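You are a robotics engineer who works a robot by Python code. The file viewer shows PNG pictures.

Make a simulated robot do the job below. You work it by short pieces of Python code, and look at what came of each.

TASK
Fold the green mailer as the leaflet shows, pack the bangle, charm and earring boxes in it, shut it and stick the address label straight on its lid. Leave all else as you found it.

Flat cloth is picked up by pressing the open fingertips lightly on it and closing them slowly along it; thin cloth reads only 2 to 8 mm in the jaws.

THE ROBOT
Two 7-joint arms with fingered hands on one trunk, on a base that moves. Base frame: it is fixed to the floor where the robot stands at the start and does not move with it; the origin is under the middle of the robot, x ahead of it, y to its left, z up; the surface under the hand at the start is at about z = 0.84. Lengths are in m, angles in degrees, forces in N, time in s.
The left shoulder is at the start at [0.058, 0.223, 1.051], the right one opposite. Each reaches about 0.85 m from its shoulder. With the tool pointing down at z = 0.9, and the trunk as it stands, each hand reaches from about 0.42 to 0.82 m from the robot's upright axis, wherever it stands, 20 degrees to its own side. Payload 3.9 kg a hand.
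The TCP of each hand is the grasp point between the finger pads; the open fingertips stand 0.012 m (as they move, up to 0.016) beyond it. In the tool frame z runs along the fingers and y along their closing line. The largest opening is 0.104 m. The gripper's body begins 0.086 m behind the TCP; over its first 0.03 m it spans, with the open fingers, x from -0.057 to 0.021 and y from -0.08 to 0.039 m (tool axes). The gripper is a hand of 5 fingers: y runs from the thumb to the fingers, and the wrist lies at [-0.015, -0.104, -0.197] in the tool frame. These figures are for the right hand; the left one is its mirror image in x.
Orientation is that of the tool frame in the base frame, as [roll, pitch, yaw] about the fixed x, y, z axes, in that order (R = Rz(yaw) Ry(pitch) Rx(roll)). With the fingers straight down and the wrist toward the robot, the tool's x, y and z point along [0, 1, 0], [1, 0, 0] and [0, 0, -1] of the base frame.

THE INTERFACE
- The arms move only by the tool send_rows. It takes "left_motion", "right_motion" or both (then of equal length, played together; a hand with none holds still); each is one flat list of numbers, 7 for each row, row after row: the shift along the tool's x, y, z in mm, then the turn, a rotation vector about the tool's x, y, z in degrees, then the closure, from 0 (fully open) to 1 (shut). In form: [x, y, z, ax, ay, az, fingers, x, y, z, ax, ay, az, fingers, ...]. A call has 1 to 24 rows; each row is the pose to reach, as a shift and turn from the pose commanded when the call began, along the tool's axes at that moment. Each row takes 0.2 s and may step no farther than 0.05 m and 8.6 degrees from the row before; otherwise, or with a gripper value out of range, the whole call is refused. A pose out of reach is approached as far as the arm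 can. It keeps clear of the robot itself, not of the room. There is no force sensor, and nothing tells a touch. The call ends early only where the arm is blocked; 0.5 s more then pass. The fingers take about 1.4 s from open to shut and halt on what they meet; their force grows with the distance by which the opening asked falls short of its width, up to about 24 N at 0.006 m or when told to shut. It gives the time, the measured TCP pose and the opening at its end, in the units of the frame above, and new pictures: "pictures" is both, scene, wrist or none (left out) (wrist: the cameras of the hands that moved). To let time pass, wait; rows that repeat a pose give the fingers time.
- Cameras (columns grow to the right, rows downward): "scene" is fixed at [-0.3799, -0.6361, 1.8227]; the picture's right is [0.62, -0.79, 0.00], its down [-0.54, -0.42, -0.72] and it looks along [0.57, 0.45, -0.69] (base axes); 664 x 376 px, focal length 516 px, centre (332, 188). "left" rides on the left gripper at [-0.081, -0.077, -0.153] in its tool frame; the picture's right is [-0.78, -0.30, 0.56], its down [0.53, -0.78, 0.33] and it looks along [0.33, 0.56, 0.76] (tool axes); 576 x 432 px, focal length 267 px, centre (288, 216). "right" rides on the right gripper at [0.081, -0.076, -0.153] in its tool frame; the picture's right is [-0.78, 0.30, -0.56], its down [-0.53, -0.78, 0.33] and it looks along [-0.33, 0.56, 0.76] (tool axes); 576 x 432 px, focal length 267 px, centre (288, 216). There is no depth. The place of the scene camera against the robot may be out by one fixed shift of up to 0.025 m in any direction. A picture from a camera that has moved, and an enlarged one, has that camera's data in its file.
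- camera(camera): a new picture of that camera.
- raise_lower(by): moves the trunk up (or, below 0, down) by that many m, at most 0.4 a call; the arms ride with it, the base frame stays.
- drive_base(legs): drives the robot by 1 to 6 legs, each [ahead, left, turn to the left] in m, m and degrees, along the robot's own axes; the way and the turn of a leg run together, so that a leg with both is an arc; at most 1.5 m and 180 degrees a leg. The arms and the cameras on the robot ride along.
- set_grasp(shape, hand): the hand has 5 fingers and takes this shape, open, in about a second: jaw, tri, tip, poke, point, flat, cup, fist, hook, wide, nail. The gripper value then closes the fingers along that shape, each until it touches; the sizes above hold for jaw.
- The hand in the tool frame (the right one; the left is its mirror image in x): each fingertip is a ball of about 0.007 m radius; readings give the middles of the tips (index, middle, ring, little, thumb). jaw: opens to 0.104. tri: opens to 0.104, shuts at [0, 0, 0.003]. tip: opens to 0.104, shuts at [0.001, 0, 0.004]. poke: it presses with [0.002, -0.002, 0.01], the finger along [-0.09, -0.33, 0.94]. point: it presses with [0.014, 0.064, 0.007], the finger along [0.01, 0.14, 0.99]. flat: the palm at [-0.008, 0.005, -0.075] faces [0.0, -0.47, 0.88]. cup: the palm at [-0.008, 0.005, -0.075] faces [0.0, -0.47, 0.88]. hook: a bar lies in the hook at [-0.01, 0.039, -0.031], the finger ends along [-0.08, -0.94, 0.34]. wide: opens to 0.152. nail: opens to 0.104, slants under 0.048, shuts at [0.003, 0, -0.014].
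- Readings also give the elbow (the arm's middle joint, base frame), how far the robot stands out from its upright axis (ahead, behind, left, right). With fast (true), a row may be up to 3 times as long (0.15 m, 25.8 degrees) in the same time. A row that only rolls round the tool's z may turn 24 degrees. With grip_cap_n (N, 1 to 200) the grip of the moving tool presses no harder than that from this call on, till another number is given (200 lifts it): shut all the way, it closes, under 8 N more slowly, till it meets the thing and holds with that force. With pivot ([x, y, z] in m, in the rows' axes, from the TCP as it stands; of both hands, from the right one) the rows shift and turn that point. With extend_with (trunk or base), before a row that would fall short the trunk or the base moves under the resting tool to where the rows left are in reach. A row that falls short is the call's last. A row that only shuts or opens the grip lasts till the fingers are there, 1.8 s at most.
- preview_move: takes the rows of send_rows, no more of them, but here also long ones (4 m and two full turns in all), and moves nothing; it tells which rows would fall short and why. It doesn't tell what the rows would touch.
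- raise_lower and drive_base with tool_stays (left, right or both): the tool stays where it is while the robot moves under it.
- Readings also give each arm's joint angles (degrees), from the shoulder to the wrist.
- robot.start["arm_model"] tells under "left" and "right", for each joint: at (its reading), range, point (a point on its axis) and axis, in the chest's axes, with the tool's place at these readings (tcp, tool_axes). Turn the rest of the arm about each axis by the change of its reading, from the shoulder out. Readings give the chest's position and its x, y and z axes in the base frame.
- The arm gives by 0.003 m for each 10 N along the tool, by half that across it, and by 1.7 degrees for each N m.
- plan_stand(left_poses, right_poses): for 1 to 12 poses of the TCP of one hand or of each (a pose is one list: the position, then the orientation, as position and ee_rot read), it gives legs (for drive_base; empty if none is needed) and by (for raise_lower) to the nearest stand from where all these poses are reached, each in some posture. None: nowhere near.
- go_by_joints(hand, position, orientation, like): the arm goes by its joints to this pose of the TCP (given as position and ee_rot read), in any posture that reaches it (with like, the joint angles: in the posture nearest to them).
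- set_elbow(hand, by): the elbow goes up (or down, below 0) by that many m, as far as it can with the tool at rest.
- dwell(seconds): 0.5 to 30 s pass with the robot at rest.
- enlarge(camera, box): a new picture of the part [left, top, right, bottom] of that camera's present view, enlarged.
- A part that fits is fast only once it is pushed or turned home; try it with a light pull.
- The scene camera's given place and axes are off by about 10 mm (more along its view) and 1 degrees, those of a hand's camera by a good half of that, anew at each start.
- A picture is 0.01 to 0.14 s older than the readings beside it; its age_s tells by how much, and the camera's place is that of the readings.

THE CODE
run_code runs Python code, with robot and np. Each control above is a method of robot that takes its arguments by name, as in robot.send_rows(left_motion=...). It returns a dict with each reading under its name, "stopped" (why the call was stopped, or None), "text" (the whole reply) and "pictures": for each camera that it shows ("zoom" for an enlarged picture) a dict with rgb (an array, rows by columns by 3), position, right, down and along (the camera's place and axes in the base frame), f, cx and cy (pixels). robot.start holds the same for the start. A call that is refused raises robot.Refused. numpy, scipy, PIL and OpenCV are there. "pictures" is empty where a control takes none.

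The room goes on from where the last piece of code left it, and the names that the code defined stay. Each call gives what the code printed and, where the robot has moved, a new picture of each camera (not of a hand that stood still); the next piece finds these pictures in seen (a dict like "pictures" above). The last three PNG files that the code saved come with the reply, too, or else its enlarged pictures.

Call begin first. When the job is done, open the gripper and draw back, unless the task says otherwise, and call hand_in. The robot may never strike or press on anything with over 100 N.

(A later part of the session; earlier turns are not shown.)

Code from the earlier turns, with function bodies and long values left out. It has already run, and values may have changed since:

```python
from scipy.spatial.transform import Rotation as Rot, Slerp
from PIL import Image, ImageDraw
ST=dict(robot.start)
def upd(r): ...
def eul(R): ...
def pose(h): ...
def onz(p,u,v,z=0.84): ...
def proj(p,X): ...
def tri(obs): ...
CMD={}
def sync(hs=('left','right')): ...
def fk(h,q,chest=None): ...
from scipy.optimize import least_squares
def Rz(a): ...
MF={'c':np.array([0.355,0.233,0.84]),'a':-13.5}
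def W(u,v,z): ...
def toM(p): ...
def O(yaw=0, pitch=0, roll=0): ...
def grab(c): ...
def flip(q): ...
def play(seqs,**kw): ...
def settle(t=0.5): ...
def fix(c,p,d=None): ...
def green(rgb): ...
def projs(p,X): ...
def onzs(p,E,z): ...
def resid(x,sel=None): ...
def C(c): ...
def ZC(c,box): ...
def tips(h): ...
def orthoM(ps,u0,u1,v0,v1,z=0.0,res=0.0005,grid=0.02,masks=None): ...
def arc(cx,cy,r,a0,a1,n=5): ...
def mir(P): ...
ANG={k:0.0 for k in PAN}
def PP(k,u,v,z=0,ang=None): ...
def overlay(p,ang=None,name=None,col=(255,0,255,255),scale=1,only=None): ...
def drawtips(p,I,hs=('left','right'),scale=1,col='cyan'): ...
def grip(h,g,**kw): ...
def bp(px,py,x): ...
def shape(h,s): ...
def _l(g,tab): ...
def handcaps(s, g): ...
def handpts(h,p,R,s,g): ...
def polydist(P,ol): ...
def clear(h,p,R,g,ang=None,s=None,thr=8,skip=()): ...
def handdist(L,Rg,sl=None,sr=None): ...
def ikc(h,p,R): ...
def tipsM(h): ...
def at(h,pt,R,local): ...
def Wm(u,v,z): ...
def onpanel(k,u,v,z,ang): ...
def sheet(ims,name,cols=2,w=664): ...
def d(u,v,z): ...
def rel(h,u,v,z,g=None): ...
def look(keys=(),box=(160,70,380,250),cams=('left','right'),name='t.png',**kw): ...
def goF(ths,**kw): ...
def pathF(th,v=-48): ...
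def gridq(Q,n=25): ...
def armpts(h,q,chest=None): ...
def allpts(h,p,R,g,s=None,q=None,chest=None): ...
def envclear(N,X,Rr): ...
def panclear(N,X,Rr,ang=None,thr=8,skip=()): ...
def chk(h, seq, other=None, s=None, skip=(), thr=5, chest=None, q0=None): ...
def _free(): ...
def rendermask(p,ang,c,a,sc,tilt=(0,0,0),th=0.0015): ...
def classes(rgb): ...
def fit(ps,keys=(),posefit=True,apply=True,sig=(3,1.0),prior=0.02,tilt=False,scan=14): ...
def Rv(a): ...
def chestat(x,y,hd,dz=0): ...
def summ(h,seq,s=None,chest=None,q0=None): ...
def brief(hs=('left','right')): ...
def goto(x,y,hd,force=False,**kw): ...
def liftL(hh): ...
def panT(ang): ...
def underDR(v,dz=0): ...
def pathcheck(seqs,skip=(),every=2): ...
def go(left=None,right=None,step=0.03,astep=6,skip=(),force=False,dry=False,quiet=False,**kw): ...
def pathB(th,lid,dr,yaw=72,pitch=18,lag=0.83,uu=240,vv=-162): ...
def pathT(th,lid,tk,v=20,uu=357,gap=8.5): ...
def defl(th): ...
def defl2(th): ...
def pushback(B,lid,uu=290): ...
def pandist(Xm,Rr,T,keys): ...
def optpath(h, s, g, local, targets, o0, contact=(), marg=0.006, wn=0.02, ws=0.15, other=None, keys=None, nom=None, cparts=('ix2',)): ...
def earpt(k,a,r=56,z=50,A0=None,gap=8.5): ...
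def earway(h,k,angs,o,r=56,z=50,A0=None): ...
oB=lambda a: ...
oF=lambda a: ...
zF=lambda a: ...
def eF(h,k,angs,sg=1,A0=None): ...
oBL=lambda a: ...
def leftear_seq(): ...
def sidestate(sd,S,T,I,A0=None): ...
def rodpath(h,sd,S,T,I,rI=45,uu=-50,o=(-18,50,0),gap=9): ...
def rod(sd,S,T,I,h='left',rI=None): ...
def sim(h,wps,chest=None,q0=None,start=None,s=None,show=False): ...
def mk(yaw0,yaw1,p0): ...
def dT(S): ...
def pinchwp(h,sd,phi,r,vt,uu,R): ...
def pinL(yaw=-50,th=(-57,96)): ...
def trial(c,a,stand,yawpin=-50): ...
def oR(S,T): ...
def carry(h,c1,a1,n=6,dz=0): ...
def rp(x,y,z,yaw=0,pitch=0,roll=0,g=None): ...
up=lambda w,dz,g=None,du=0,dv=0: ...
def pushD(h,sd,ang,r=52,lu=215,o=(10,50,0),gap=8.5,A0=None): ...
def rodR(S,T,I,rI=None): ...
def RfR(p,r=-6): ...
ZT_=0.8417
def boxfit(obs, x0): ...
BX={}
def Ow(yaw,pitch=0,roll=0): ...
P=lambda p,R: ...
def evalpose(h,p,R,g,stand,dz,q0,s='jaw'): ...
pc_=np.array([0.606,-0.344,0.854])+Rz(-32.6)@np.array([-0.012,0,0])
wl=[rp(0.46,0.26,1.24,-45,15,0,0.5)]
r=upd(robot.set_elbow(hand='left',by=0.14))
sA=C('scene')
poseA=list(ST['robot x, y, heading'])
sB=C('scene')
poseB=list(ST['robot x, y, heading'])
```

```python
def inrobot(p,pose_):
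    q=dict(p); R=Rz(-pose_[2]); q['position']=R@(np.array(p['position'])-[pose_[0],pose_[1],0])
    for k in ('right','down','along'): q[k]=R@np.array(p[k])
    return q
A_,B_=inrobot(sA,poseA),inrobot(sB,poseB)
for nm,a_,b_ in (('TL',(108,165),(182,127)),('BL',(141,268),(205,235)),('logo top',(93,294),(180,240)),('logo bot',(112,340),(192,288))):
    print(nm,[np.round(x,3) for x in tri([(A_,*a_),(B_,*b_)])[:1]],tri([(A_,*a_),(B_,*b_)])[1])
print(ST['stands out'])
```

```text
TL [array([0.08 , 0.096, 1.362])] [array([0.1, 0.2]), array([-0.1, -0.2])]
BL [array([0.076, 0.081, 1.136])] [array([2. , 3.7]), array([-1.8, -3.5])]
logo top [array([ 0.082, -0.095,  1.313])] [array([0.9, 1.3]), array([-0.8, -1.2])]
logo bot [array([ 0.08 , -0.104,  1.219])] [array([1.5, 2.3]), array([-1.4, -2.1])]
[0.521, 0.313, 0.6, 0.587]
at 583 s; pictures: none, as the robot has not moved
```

```python
goto(-0.15,-0.08,-60); goto(-0.04,-0.07,-60)
brief(); print(ST['left_elbow'])
Rc=Ow(-122.6,0,12); pc_=np.array([0.6064,-0.3436,0.854])+Rz(-32.6)@np.array([-0.012,0,0])
wl=[(np.array([0.55,-0.24,1.22]),Ow(-115,5,10),0.25),(pc_+[0.0,0.02,0.2],Rc,0.25),(pc_+[0,0,0.07],Rc,0.25),(pc_,Rc,0.25)]
sim('left',wl,show=True); go(left=wl,dry=True)
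```

```text
base [-0.1479, -0.0805, -59.9] None
base [-0.0409, -0.0711, -60.0] None
left M [ 202.5 -531.1  398.1] err [0. 0. 0.] deg 0.0 w 0.051 elbz 1.33 q [126, 72, -107, 107, 116, -53, -12] {}
right M [-155.1 -847.2  347.1] err [0. 0. 0.] deg 0.0 w 0.0408 elbz 1.21 q [66, 63, -41, 128, 66, -77, 37] {}
[0.4748, 0.1, 1.3259]
[224, -505, 394] [126, 75, -107, 104, 117, -57, -20]
[246, -480, 390] [127, 77, -106, 101, 119, -61, -27]
[267, -455, 385] [127, 78, -106, 98, 119, -66, -34]
[288, -430, 381] [127, 80, -106, 94, 119, -70, -41]
[310, -405, 377] [127, 80, -106, 90, 119, -73, -47]
[320, -416, 349] [123, 79, -108, 89, 120, -70, -51]
[331, -426, 321] [120, 77, -109, 87, 121, -66, -55]
[341, -437, 294] [116, 75, -111, 84, 122, -63, -59]
[352, -448, 266] [112, 72, -111, 81, 124, -60, -64]
[362, -458, 238] [107, 69, -112, 77, 126, -57, -68]
[373, -469, 211] [103, 66, -112, 73, 128, -55, -73]
[374, -474, 178] [98, 65, -112, 71, 130, -52, -76]
[375, -479, 146] [94, 63, -111, 69, 132, -49, -79]
[376, -484, 113] [89, 61, -110, 66, 135, -46, -83]
[378, -489, 81] [84, 58, -109, 63, 137, -44, -86]
[378, -489, 46] [78, 56, -107, 59, 140, -42, -91]
[378, -489, 11] [73, 53, -105, 54, 143, -42, -96]
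err 0 margin 21 j6min 42 dq 8 {'leaf': 51, 'table': 1} [73, 53, -105, 54, 143, -42, -96]
at 586 s; pictures: scene, right, left
```

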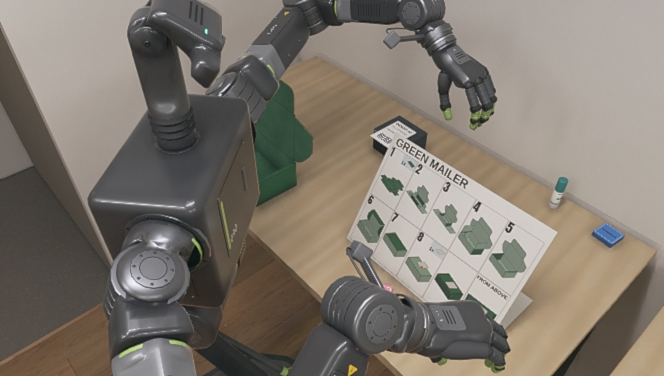

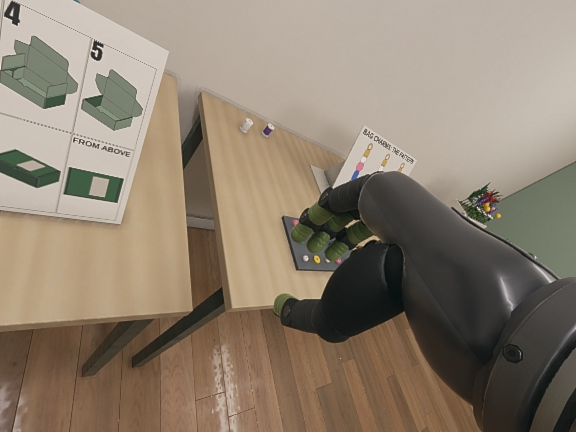

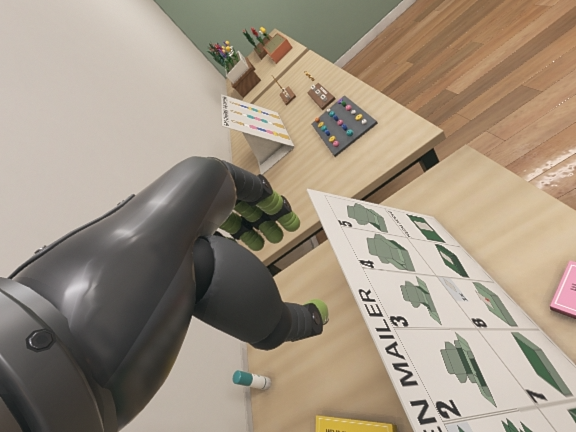

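```python
go(left=wl[:2],step=0.03); print(ST['left_elbow'])
def drawbox(p,x,I=None,col=(255,0,255,255)):
    I=I or Image.fromarray(p['rgb']); D=ImageDraw.Draw(I,'RGBA')
    c=[np.array([x[0],x[1],ZT_+x[5]])+Rz(x[2])@np.array([a*x[3]/2,b*x[4]/2,0]) for a,b in ((1,1),(1,-1),(-1,-1),(-1,1),(1,1))]
    D.line([tuple(proj(p,q)) for q in c],fill=col)
    for q in c[:4]: D.line([tuple(proj(p,q)),tuple(proj(p,q-[0,0,x[5]]))],fill=col)
    return I
p=C('left'); drawbox(p,BX['ear'],drawbox(p,BX['charm'])).resize((1152,864)).save('t.png')
```

```text
left M [ 375.  -470.7  208.8] err [ 2.1 -1.5 -2. ] deg 0.1 w 0.0799 elbz 1.29 q [101, 66, -110, 72, 128, -56, -73] {'leaf': (90, 'cam')}
[0.4885, 0.0476, 1.2857]
at 590 s; pictures: scene, left, t.png
```

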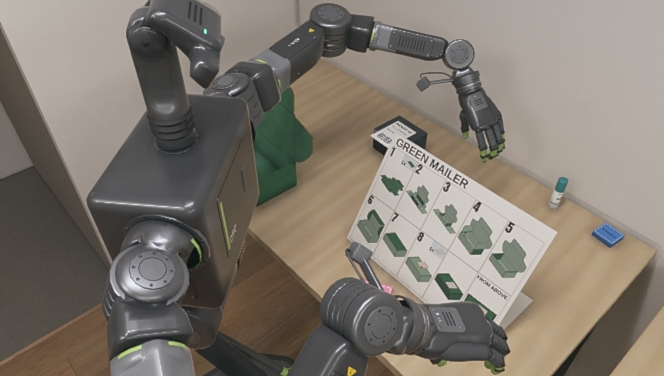

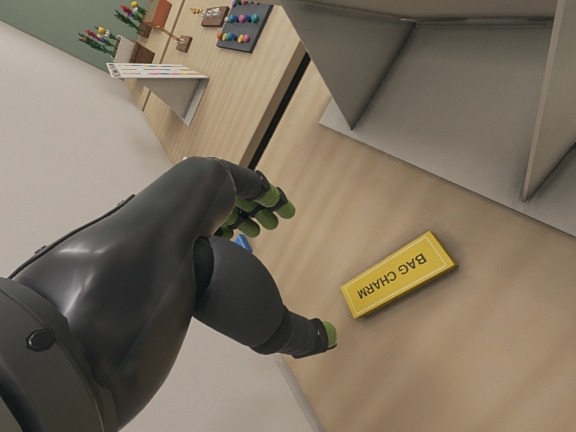

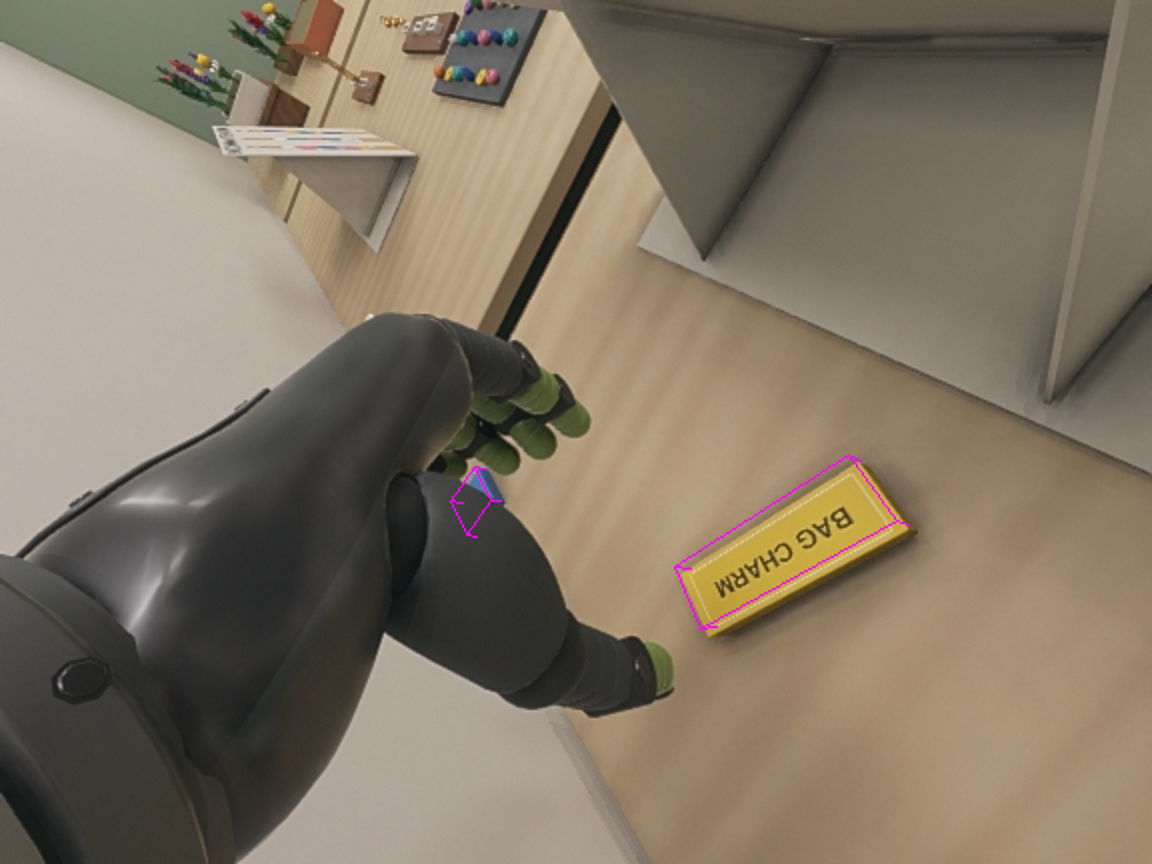

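```python
BX['charm']=boxfit([(p,x/2,y/2,i,t) for x,y,i,t in ((680,574,1,1),(859,462,2,1),(908,530,3,1),(708,636,0,1),(916,531,3,0))]+[],[0.61,-0.34,-33,.14,.045,.019])
# keep the size, move only the place
x=BX['charm']; print([np.round(onz(p,u/2,v/2,ZT_+0.019),4) for u,v in ((680,574),(859,462),(908,530),(708,636))])
cc=np.mean([onz(p,u/2,v/2,ZT_+0.019) for u,v in ((680,574),(859,462),(908,530),(708,636))],0); print(cc)
print([np.round(onz(p,u/2,v/2,ZT_+0.002),3) for u,v in ((1050,402),(704,260),(638,246),(1150,472))])
```

```text
[ 0.6088 -0.3394] yaw -32.5 [141.6  44.9  14.6] rms 0.2
[array([ 0.6552, -0.3941,  0.8607]), array([ 0.5373, -0.3186,  0.8607]), array([ 0.5614, -0.2812,  0.8607]), array([ 0.6785, -0.3562,  0.8607])]
[ 0.6081 -0.3375  0.8607]
[array([ 0.475, -0.256,  0.844]), array([ 0.427, -0.506,  0.844]), array([ 0.422, -0.589,  0.844]), array([ 0.495, -0.212,  0.844])]
at 590 s; pictures: none, as the robot has not moved
```

```python
BX['charm']=np.array([0.6085,-0.3385,-32.5,0.14,0.045,0.018])
pc_=np.array([0.6085,-0.3385,0.858])+Rz(-32.5)@np.array([-0.005,0,0]); Rc=Ow(-122.5,0,11)
go(left=[(pc_+[0,0,0.08],Rc,0.3)],step=0.03); print(ST['left_elbow'])
e=pose('left')[0]-CMD['left'][0]
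go(left=[(pc_-e*[1,1,0],Rc,0.3)],step=0.012); print(ST['left_elbow'])
def tipsB(h,x): return np.round((tips(h)-[x[0],x[1],ZT_])@Rz(x[2])*1000,1)
print(tipsB('left',BX['charm']))
p=C('left'); drawbox(p,BX['charm']).resize((1152,864)).save('t.png')
```

```text
left M [ 384.9 -486.2   95.8] err [-0.1 -0.7  1. ] deg 0.1 w 0.076 elbz 1.24 q [87, 58, -110, 61, 138, -47, -86] {'leaf': (72, 'cam')}
[0.486, 0.0035, 1.2424]
left M [ 383.6 -484.4   13.8] err [-1.5  0.3 -1. ] deg 0.1 w 0.076 elbz 1.19 q [73, 53, -103, 51, 143, -45, -96] {'leaf': (55, 'fore')}
[0.474, -0.0169, 1.1905]
[[-11.7 -42.3  10.9]
 [  5.1 -43.2  13.5]
 [ 19.6 -43.6  20.7]
 [ 32.2 -43.4  36.1]
 [ -5.7  44.7  12.7]]
at 593 s; pictures: scene, left, t.png
```

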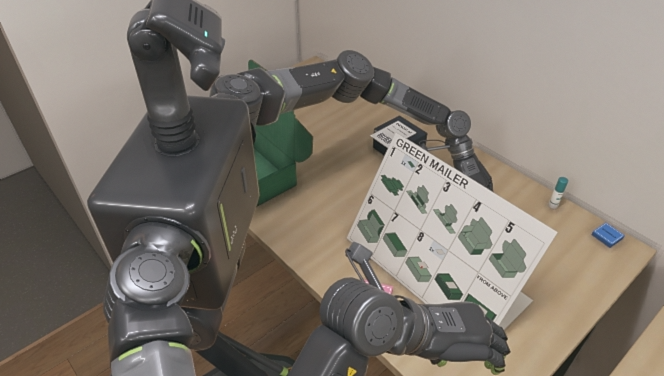

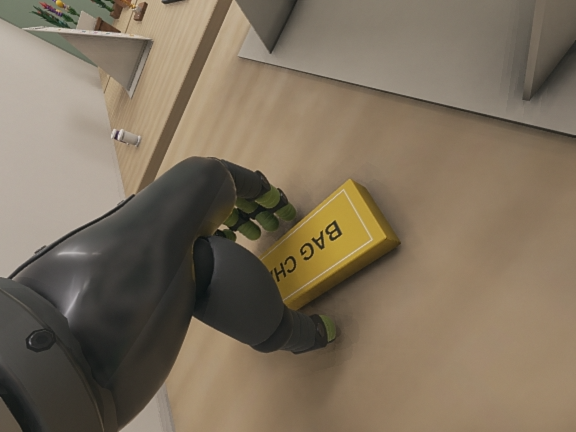

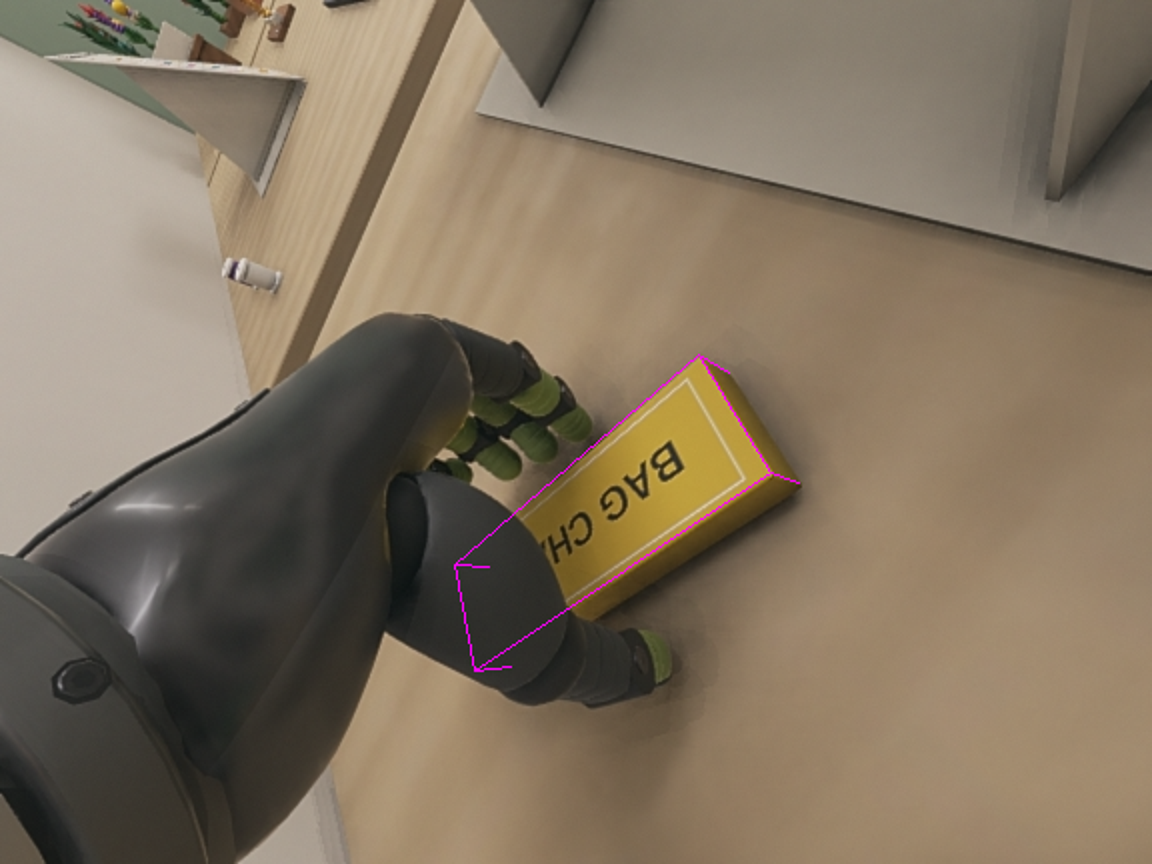

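```python
go(left=[(CMD['left'][0]+Rz(-32.5)@np.array([0.003,0,-0.002]),Rc,0.45)],step=0.03,quiet=True)
grip('left',1.0,grip_cap_n=12); settle(0.5); print(tipsB('left',BX['charm']),ST['left_width'])
go(left=[(CMD['left'][0]+[0,0,0.04],Rc,1.0)],step=0.01)
p=C('left'); x=BX['charm'].copy(); I=Image.fromarray(p['rgb']); I.resize((1152,864)).save('t.png'); print(tipsB('left',BX['charm']))
```

```text
[[ -9.1 -22.    9.8]
 [  8.1 -22.4  13.5]
 [ 24.  -21.7  20.9]
 [ 36.4 -40.6  35.7]
 [ -4.1  32.8  12.6]] 0.0368
left M [ 387.6 -484.7   52.4] err [-0.3  1.  -0.4] deg 0.1 w 0.0368 elbz 1.21 q [78, 56, -103, 55, 138, -47, -91] {'leaf': (69, 'fore')}
[[ -8.3 -20.5  48.5]
 [  8.9 -20.9  52.2]
 [ 24.8 -20.1  59.5]
 [ 35.8 -37.5  72.8]
 [ -3.3  34.4  51.3]]
at 598 s; pictures: scene, left, t.png
```

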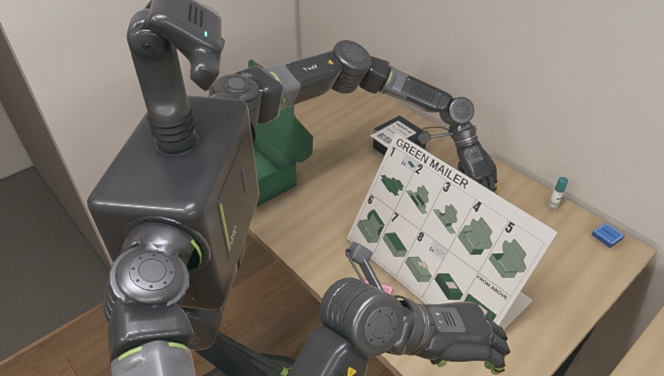

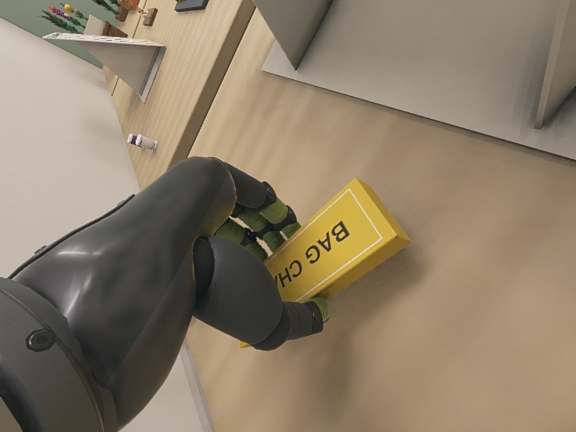

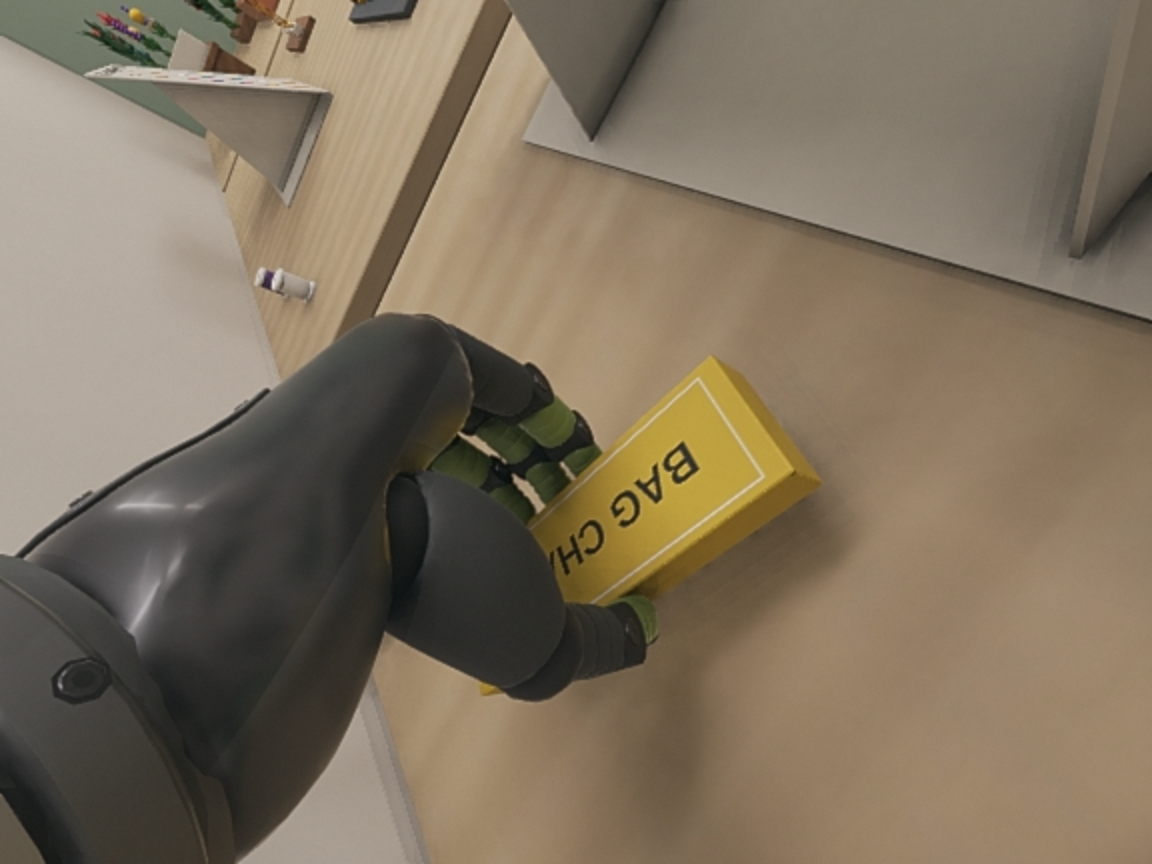

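```python
go(left=[(pc_+[0,0.02,0.2],Rc,1.0),(np.array([0.56,-0.25,1.25]),Ow(-115,5,10),1.0),(np.array([0.47,-0.29,1.28]),Ow(-100,10,10),1.0)],step=0.025)
print(ST['left_elbow'],ST['left_width'])
goto(-0.24,-0.03,-60); goto(-0.24,0.0,-15); 
brief(); print(ST['left_elbow'],ST['left_width'])
```

```text
left M [ 243.3 -472.1  435.9] err [-0.4  0.2 -0.9] deg 0.4 w 0.0363 elbz 1.32 q [127, 76, -97, 106, 105, -68, -10] {}
[0.4697, 0.1204, 1.3166] 0.0363
base [-0.2357, -0.0274, -60.1] None
base [-0.2397, 0.0024, -15.2] None
left M [-61.6 -36.  434.6] err [0. 0. 0.] deg 0.0 w 0.0364 elbz 1.32 q [127, 76, -97, 106, 105, -68, -10] {}
right M [ -81.8 -585.9  348.3] err [0. 0. 0.] deg 0.0 w 0.0408 elbz 1.21 q [66, 64, -41, 128, 66, -76, 37] {}
[-0.0141, 0.4937, 1.3165] 0.0364
at 608 s; pictures: scene, right, left
```

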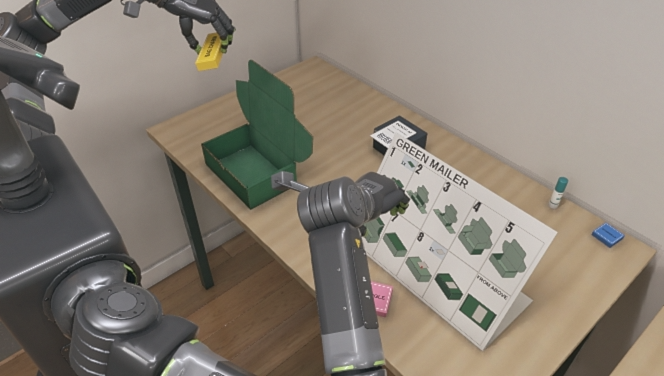

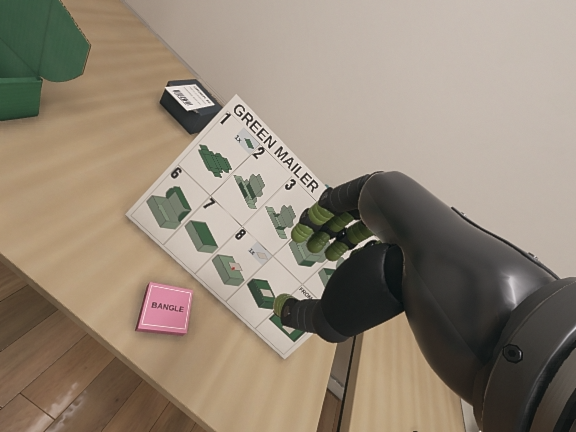

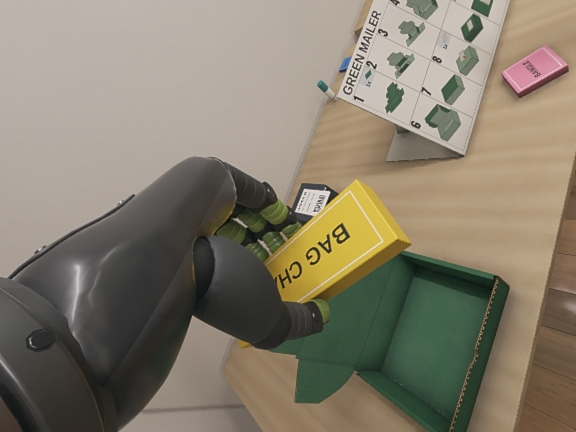

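```python
goto(-0.24,0.09,-10)
pz=ZC('left',(220,160,430,370)); Image.fromarray(pz['rgb']).save('t.png'); print(pz['rgb'].shape)
```

```text
base [-0.2439, 0.0867, -9.8] None
(432, 576, 3)
at 610 s; pictures: scene, right, left, t.png
```

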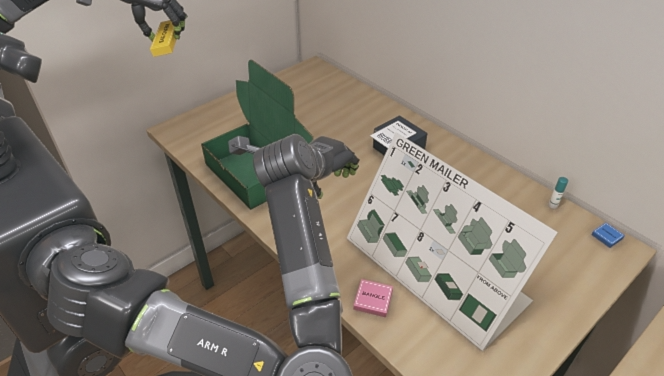

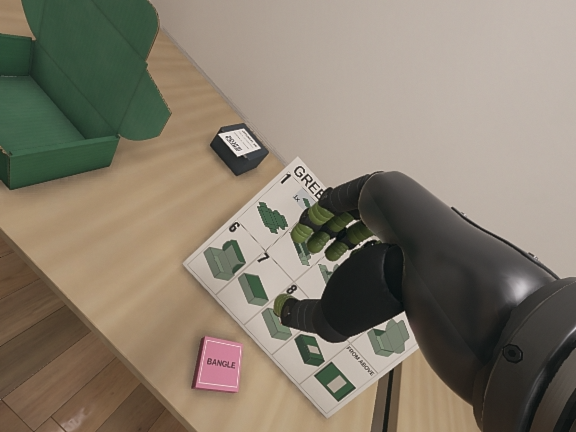

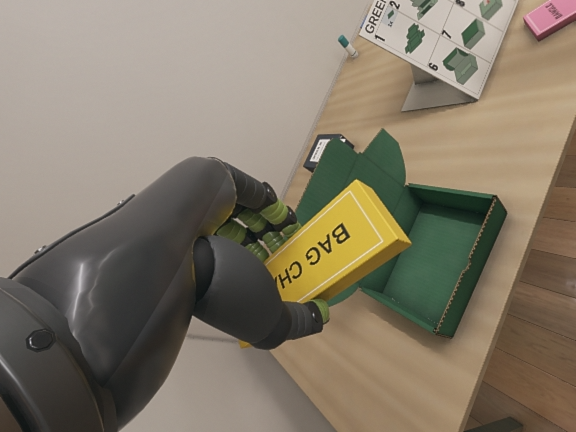

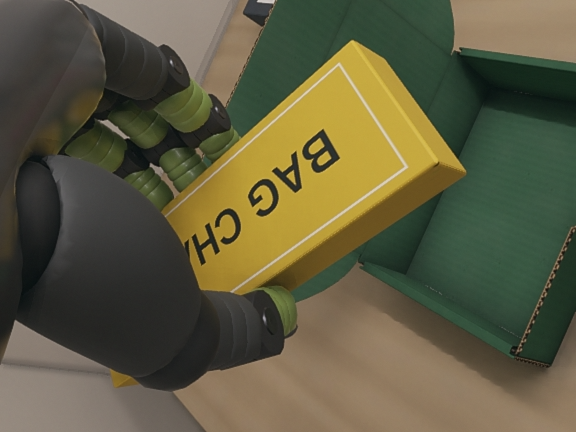

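```python
def heldfit(h,pz,obs,dims,T0):
    # T0=(pos,R) of box centre in tool frame; obs (u,v,(sx,sy,sz))
    p,R=pose(h)
    def un(x): return T0[0]+x[:3]/1000, Rot.from_rotvec(x[3:],degrees=True).as_matrix()@T0[1]
    def f(x):
        c,B=un(x); return np.r_[np.concatenate([proj(pz,p+R@(c+B@(np.array(s)*dims/2)))-[u,v] for u,v,s in obs]),x*0.15]
    s=least_squares(f,np.zeros(6)); print(np.round(s.x,1),'rms %.1f'%np.sqrt(np.mean(s.fun[:-6]**2))); return un(s.x)
T0=(Rc.T@(np.array([0.6085,-0.3385,ZT_+0.009])-(pc_+Rz(-32.5)@np.array([0.003,0,-0.003]))),Rc.T@Rz(-32.5))
HC=heldfit('left',pz,[(353,40,(-1,-1,1)),(438,162,(-1,1,1)),(466,173,(-1,1,-1)),(383,59,(-1,-1,-1)),(113,387,(1,1,1))],np.array([.14,.045,.018]),T0)
print(np.round(HC[0]*1000,1))
def place(HC,u,v,z,yaw):
    B=Rz(MF['a']+yaw); R=B@HC[1].T; return (Wm(u,v,z)-R@HC[0],R,1.0)
w=place(HC,10,0,10.5,90); print(np.round(toM(w[0])*1000,1),eul(Rz(-MF['a'])@w[1]))
wl=[(np.array([0.22,0.26,1.2]),Ow(-30,5,10),1.0),up(w,150,du=-45),up(w,90,du=-10),up(w,25)]
sim('left',wl+[w]); go(left=wl+[w],dry=True,skip=('base',))
```

```text
[-1.4 -8.4  0.8  1.1  0.9 -2. ] rms 0.4
[-0.3 -8.4  5.4]
[18.3 -1.  16. ] [179.3025 -10.1477  87.9214]
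err 0 margin 18 j6min 45 dq 12 {'table': 6} [81, 37, -115, 83, 39, -45, 69]
at 610 s; pictures: none, as the robot has not moved
```

```python
go(left=wl[:3],step=0.03)
ps=look([],scan=0,name='t2.png')
w=place(HC,10,0,10.5,90)
go(left=[up(w,25)],step=0.02)
ps=look(None)
```

```text
left M [  6.5  -1.1 106.1] err [-1.8 -0.1  0.1] deg 0.5 w 0.0362 elbz 1.27 q [94, 43, -116, 95, 48, -52, 64] {}
fit du 0.6 dv -3.3 dyaw 0.14 {}  cost 919
left M [16.1  0.8 41.3] err [-2.2  1.8  0.3] deg 0.1 w 0.0368 elbz 1.23 q [84, 39, -115, 87, 41, -48, 69] {}
at 615 s; pictures: scene, left, t2.png, t.png
```

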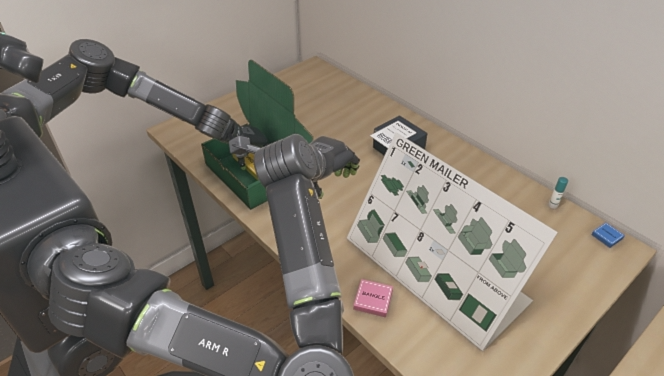

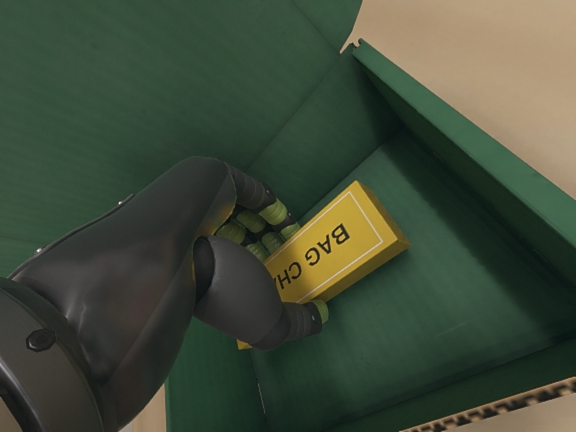

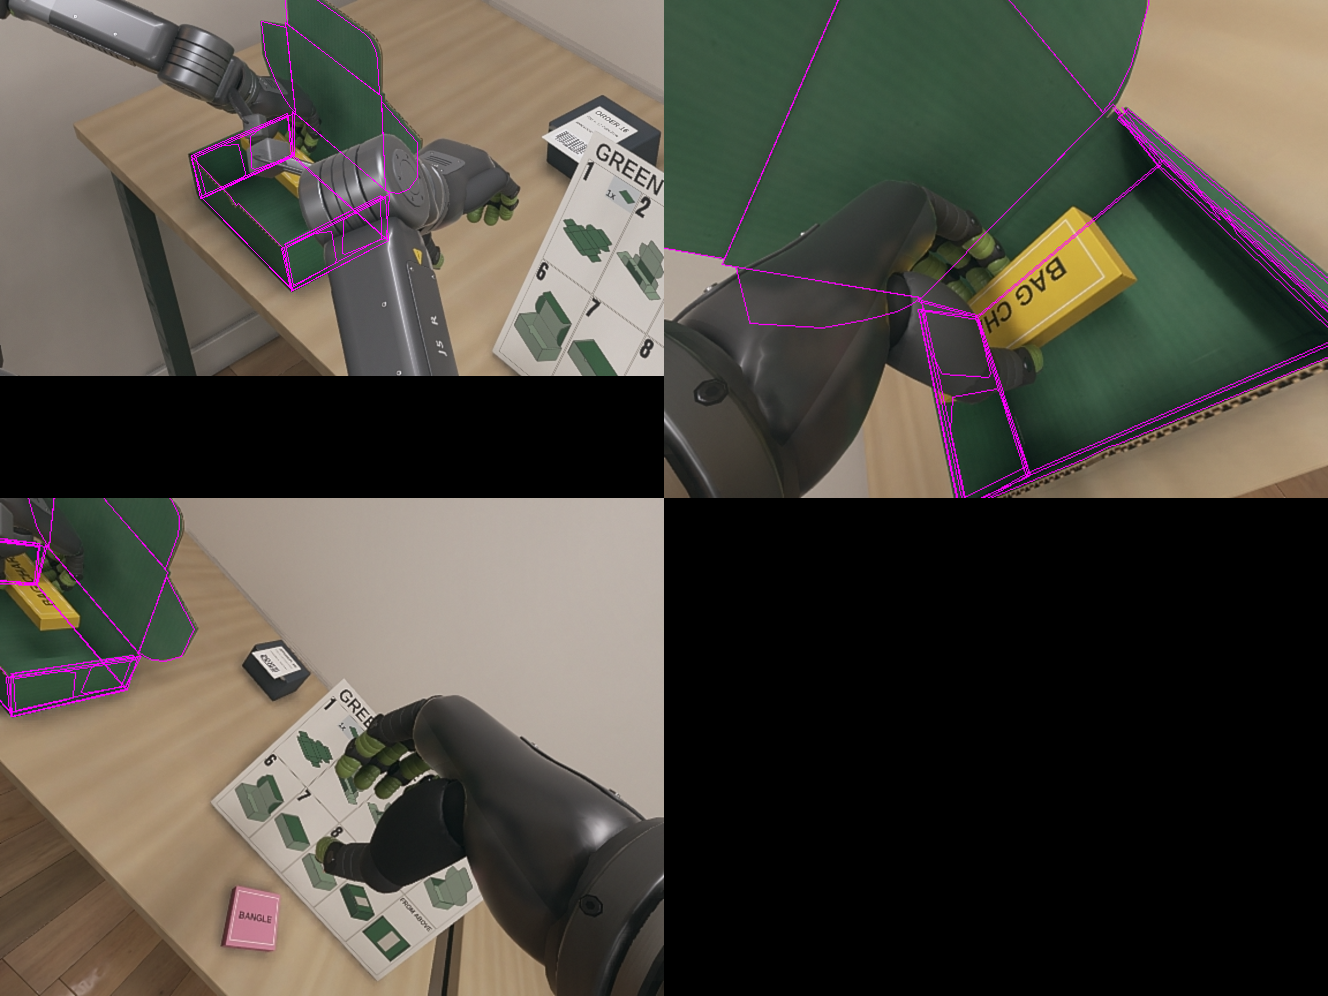

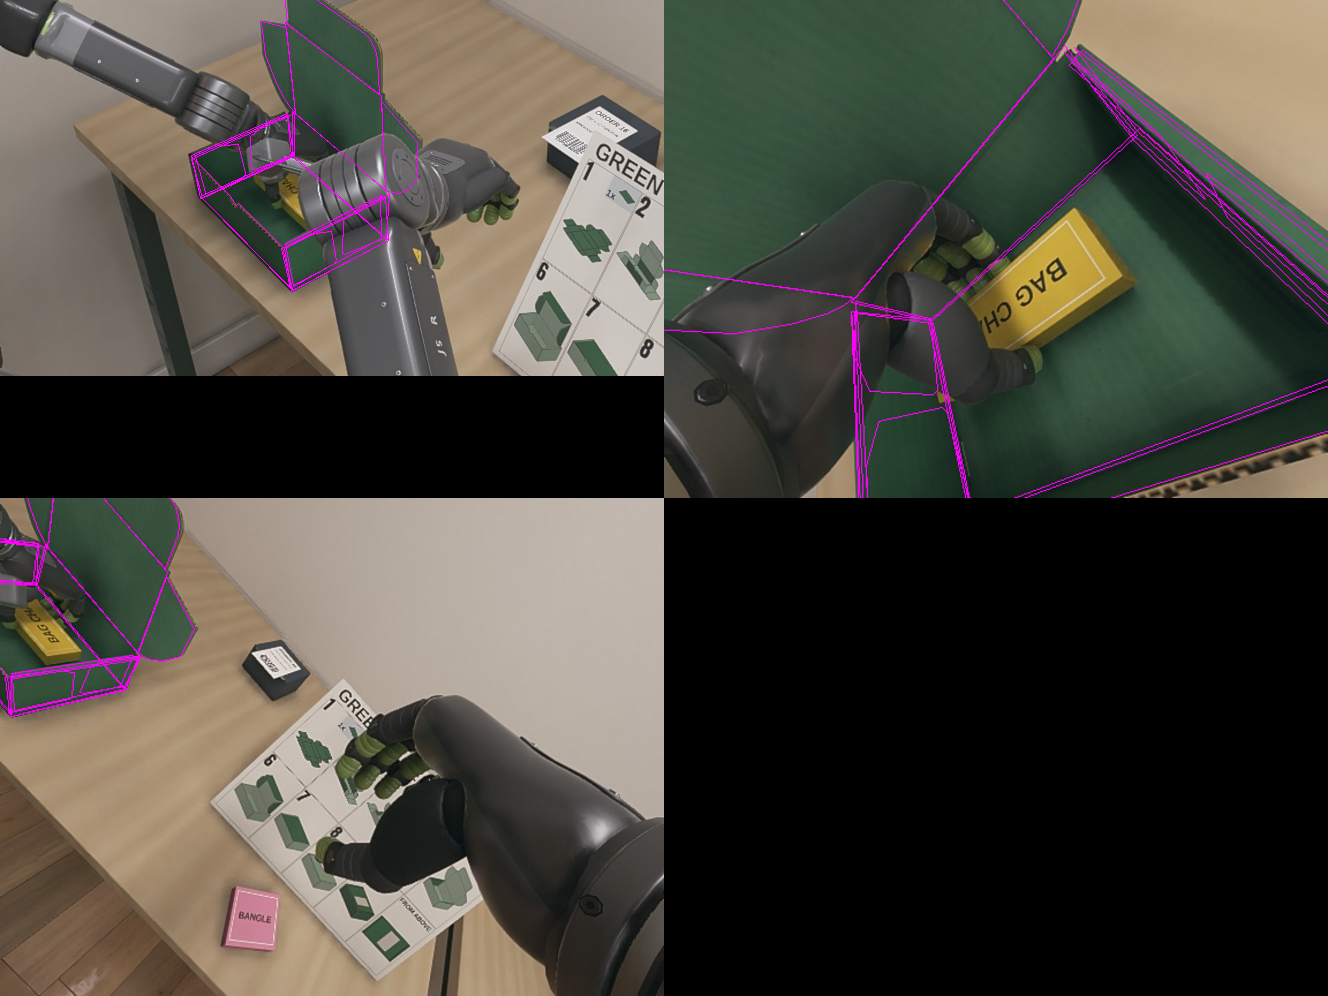

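```python
go(left=[up(w,0.5)],step=0.008,skip=('base',))
go(left=[up(w,0.5,0.5,-2),up(w,0.5,0.36,-6)],step=0.03,skip=('base','B'),quiet=True); settle(0.5); print(tipsM('left'))
go(left=[up(w,40,0.36,-8),up(w,125,0.36,-40)],step=0.02,skip=('base','B'))
shape('left','point')
def drawM(p,u,v,yaw,dims,I=None,z0=0.0015):
    c=W(u/1000,v/1000,0); return drawbox(p,[c[0],c[1],MF['a']+yaw,dims[0],dims[1],dims[2]+0.003],I)
p=C('left'); drawM(p,8,0,90,(.14,.045,.018),overlay(p,only=['base'])).resize((1152,864)).save('t.png')
Rp_=O(-68,0,0)
seq=[(str(uu),at('left',(uu,0,11),Rp_,(-14,63,0)),Rp_,0,ANG) for uu in (-30,-20,0,19)]
chk('left',seq)
```

```text
left M [17.3 -2.1 18.7] err [-1.1 -1.1  2.2] deg 0.1 w 0.0368 elbz 1.22 q [83, 37, -116, 84, 39, -46, 71] {}
[[ 53.6  -7.7  12.5]
 [ 53.6   9.5  16.6]
 [ 55.3  25.   23.5]
 [ 64.9  37.1  42.3]
 [-27.4   1.2  15. ]]
left M [-23.5  -0.9 141.1] err [-1.9  0.1  0.1] deg 0.2 w 0.0694 elbz 1.28 q [96, 47, -114, 104, 48, -58, 66] {}
-30 [-41, 64, 11] {'base': ('ix2', 3, 'in')} {'table': (5, 'ix2')} other (326, 'upper', 'upper') q [71, 48, -100, 62, 132, -49, -81] 
-20 [-31, 64, 11] {'base': ('ix2', 3, 'in')} {'table': (5, 'ix2')} other (326, 'upper', 'upper') q [71, 46, -99, 58, 132, -51, -82] 
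0 [-11, 64, 11] {'base': ('ix2', 3, 'in')} {'table': (5, 'ix2')} other (326, 'upper', 'upper') q [71, 42, -98, 50, 134, -54, -84] 
19 [8, 64, 11] {'base': ('ix2', 3, 'in')} {'table': (5, 'ix2')} other (326, 'upper', 'upper') q [71, 37, -97, 41, 135, -57, -87]
at 621 s; pictures: scene, left, t.png
```

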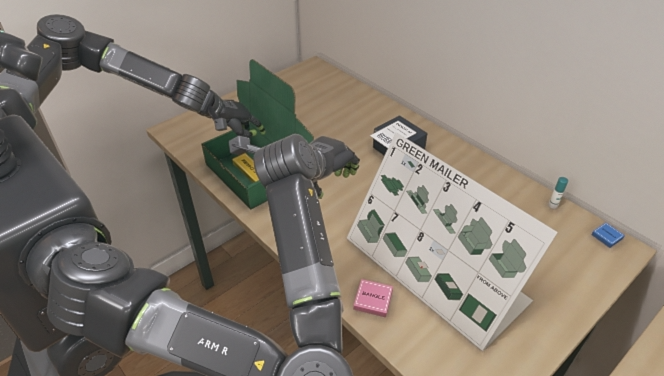

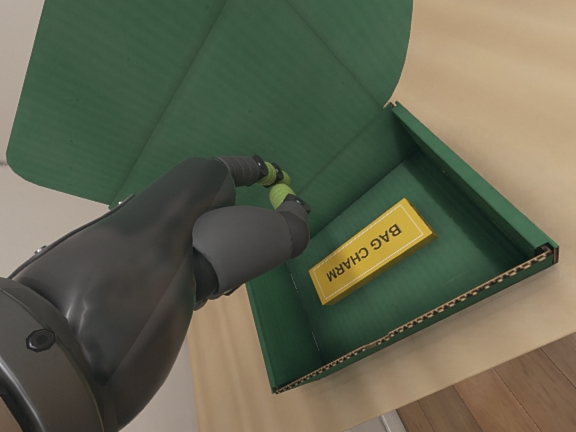

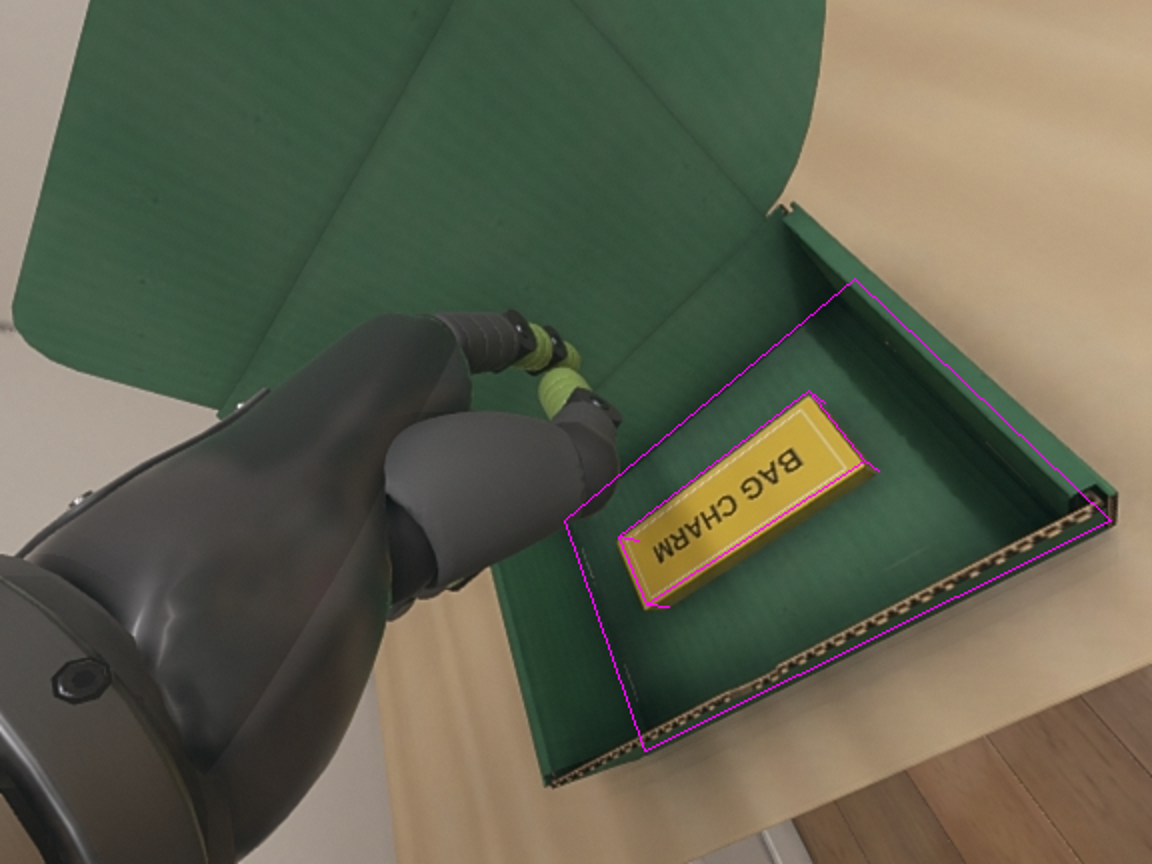

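```python
def tipw(uu,vv,zz,R_): return (at('left',(uu,vv,zz),R_,(-14,63,0)),R_,0)
go(left=[tipw(-30,2,125,O(-35,0,0)),tipw(-32,2,110,Rp_),tipw(-32,2,40,Rp_),tipw(-32,2,13,Rp_)],step=0.025,skip=('base',))
print(tipsM('left')[0])
go(left=[tipw(-15,2,12,Rp_),tipw(20,2,12,Rp_)],step=0.006,skip=('base',))
print(tipsM('left')[0])
go(left=[tipw(10,2,14,Rp_),tipw(-10,10,120,Rp_),(Wm(-110,110,180),O(-40,10,0),0)],step=0.025,skip=('base',))
ps=look([],scan=0,name='t2.png')
p=C('left'); drawM(p,50,2,90,(.14,.045,.018),overlay(p,only=['base'])).resize((1152,864)).save('t.png')
```

```text
left M [-43.3  65.5  13.7] err [-0.6 -0.2  0.7] deg 0.0 w 0.0959 elbz 1.19 q [73, 49, -101, 64, 132, -49, -80] {}
[-32.8   2.1  14. ]
left M [ 6.8 64.6 13.3] err [-2.6 -1.1  1.3] deg 0.1 w 0.0959 elbz 1.18 q [72, 38, -98, 43, 135, -57, -86] {}
[17.   2.1 13.3]
left M [-112.6  110.3  180.5] err [-2.6  0.3  0.5] deg 0.2 w 0.0959 elbz 1.26 q [94, 82, -105, 103, 115, -37, -38] {}
fit du 1.7 dv 2.6 dyaw 1.25 {}  cost 528
at 631 s; pictures: scene, left, t2.png, t.png
```

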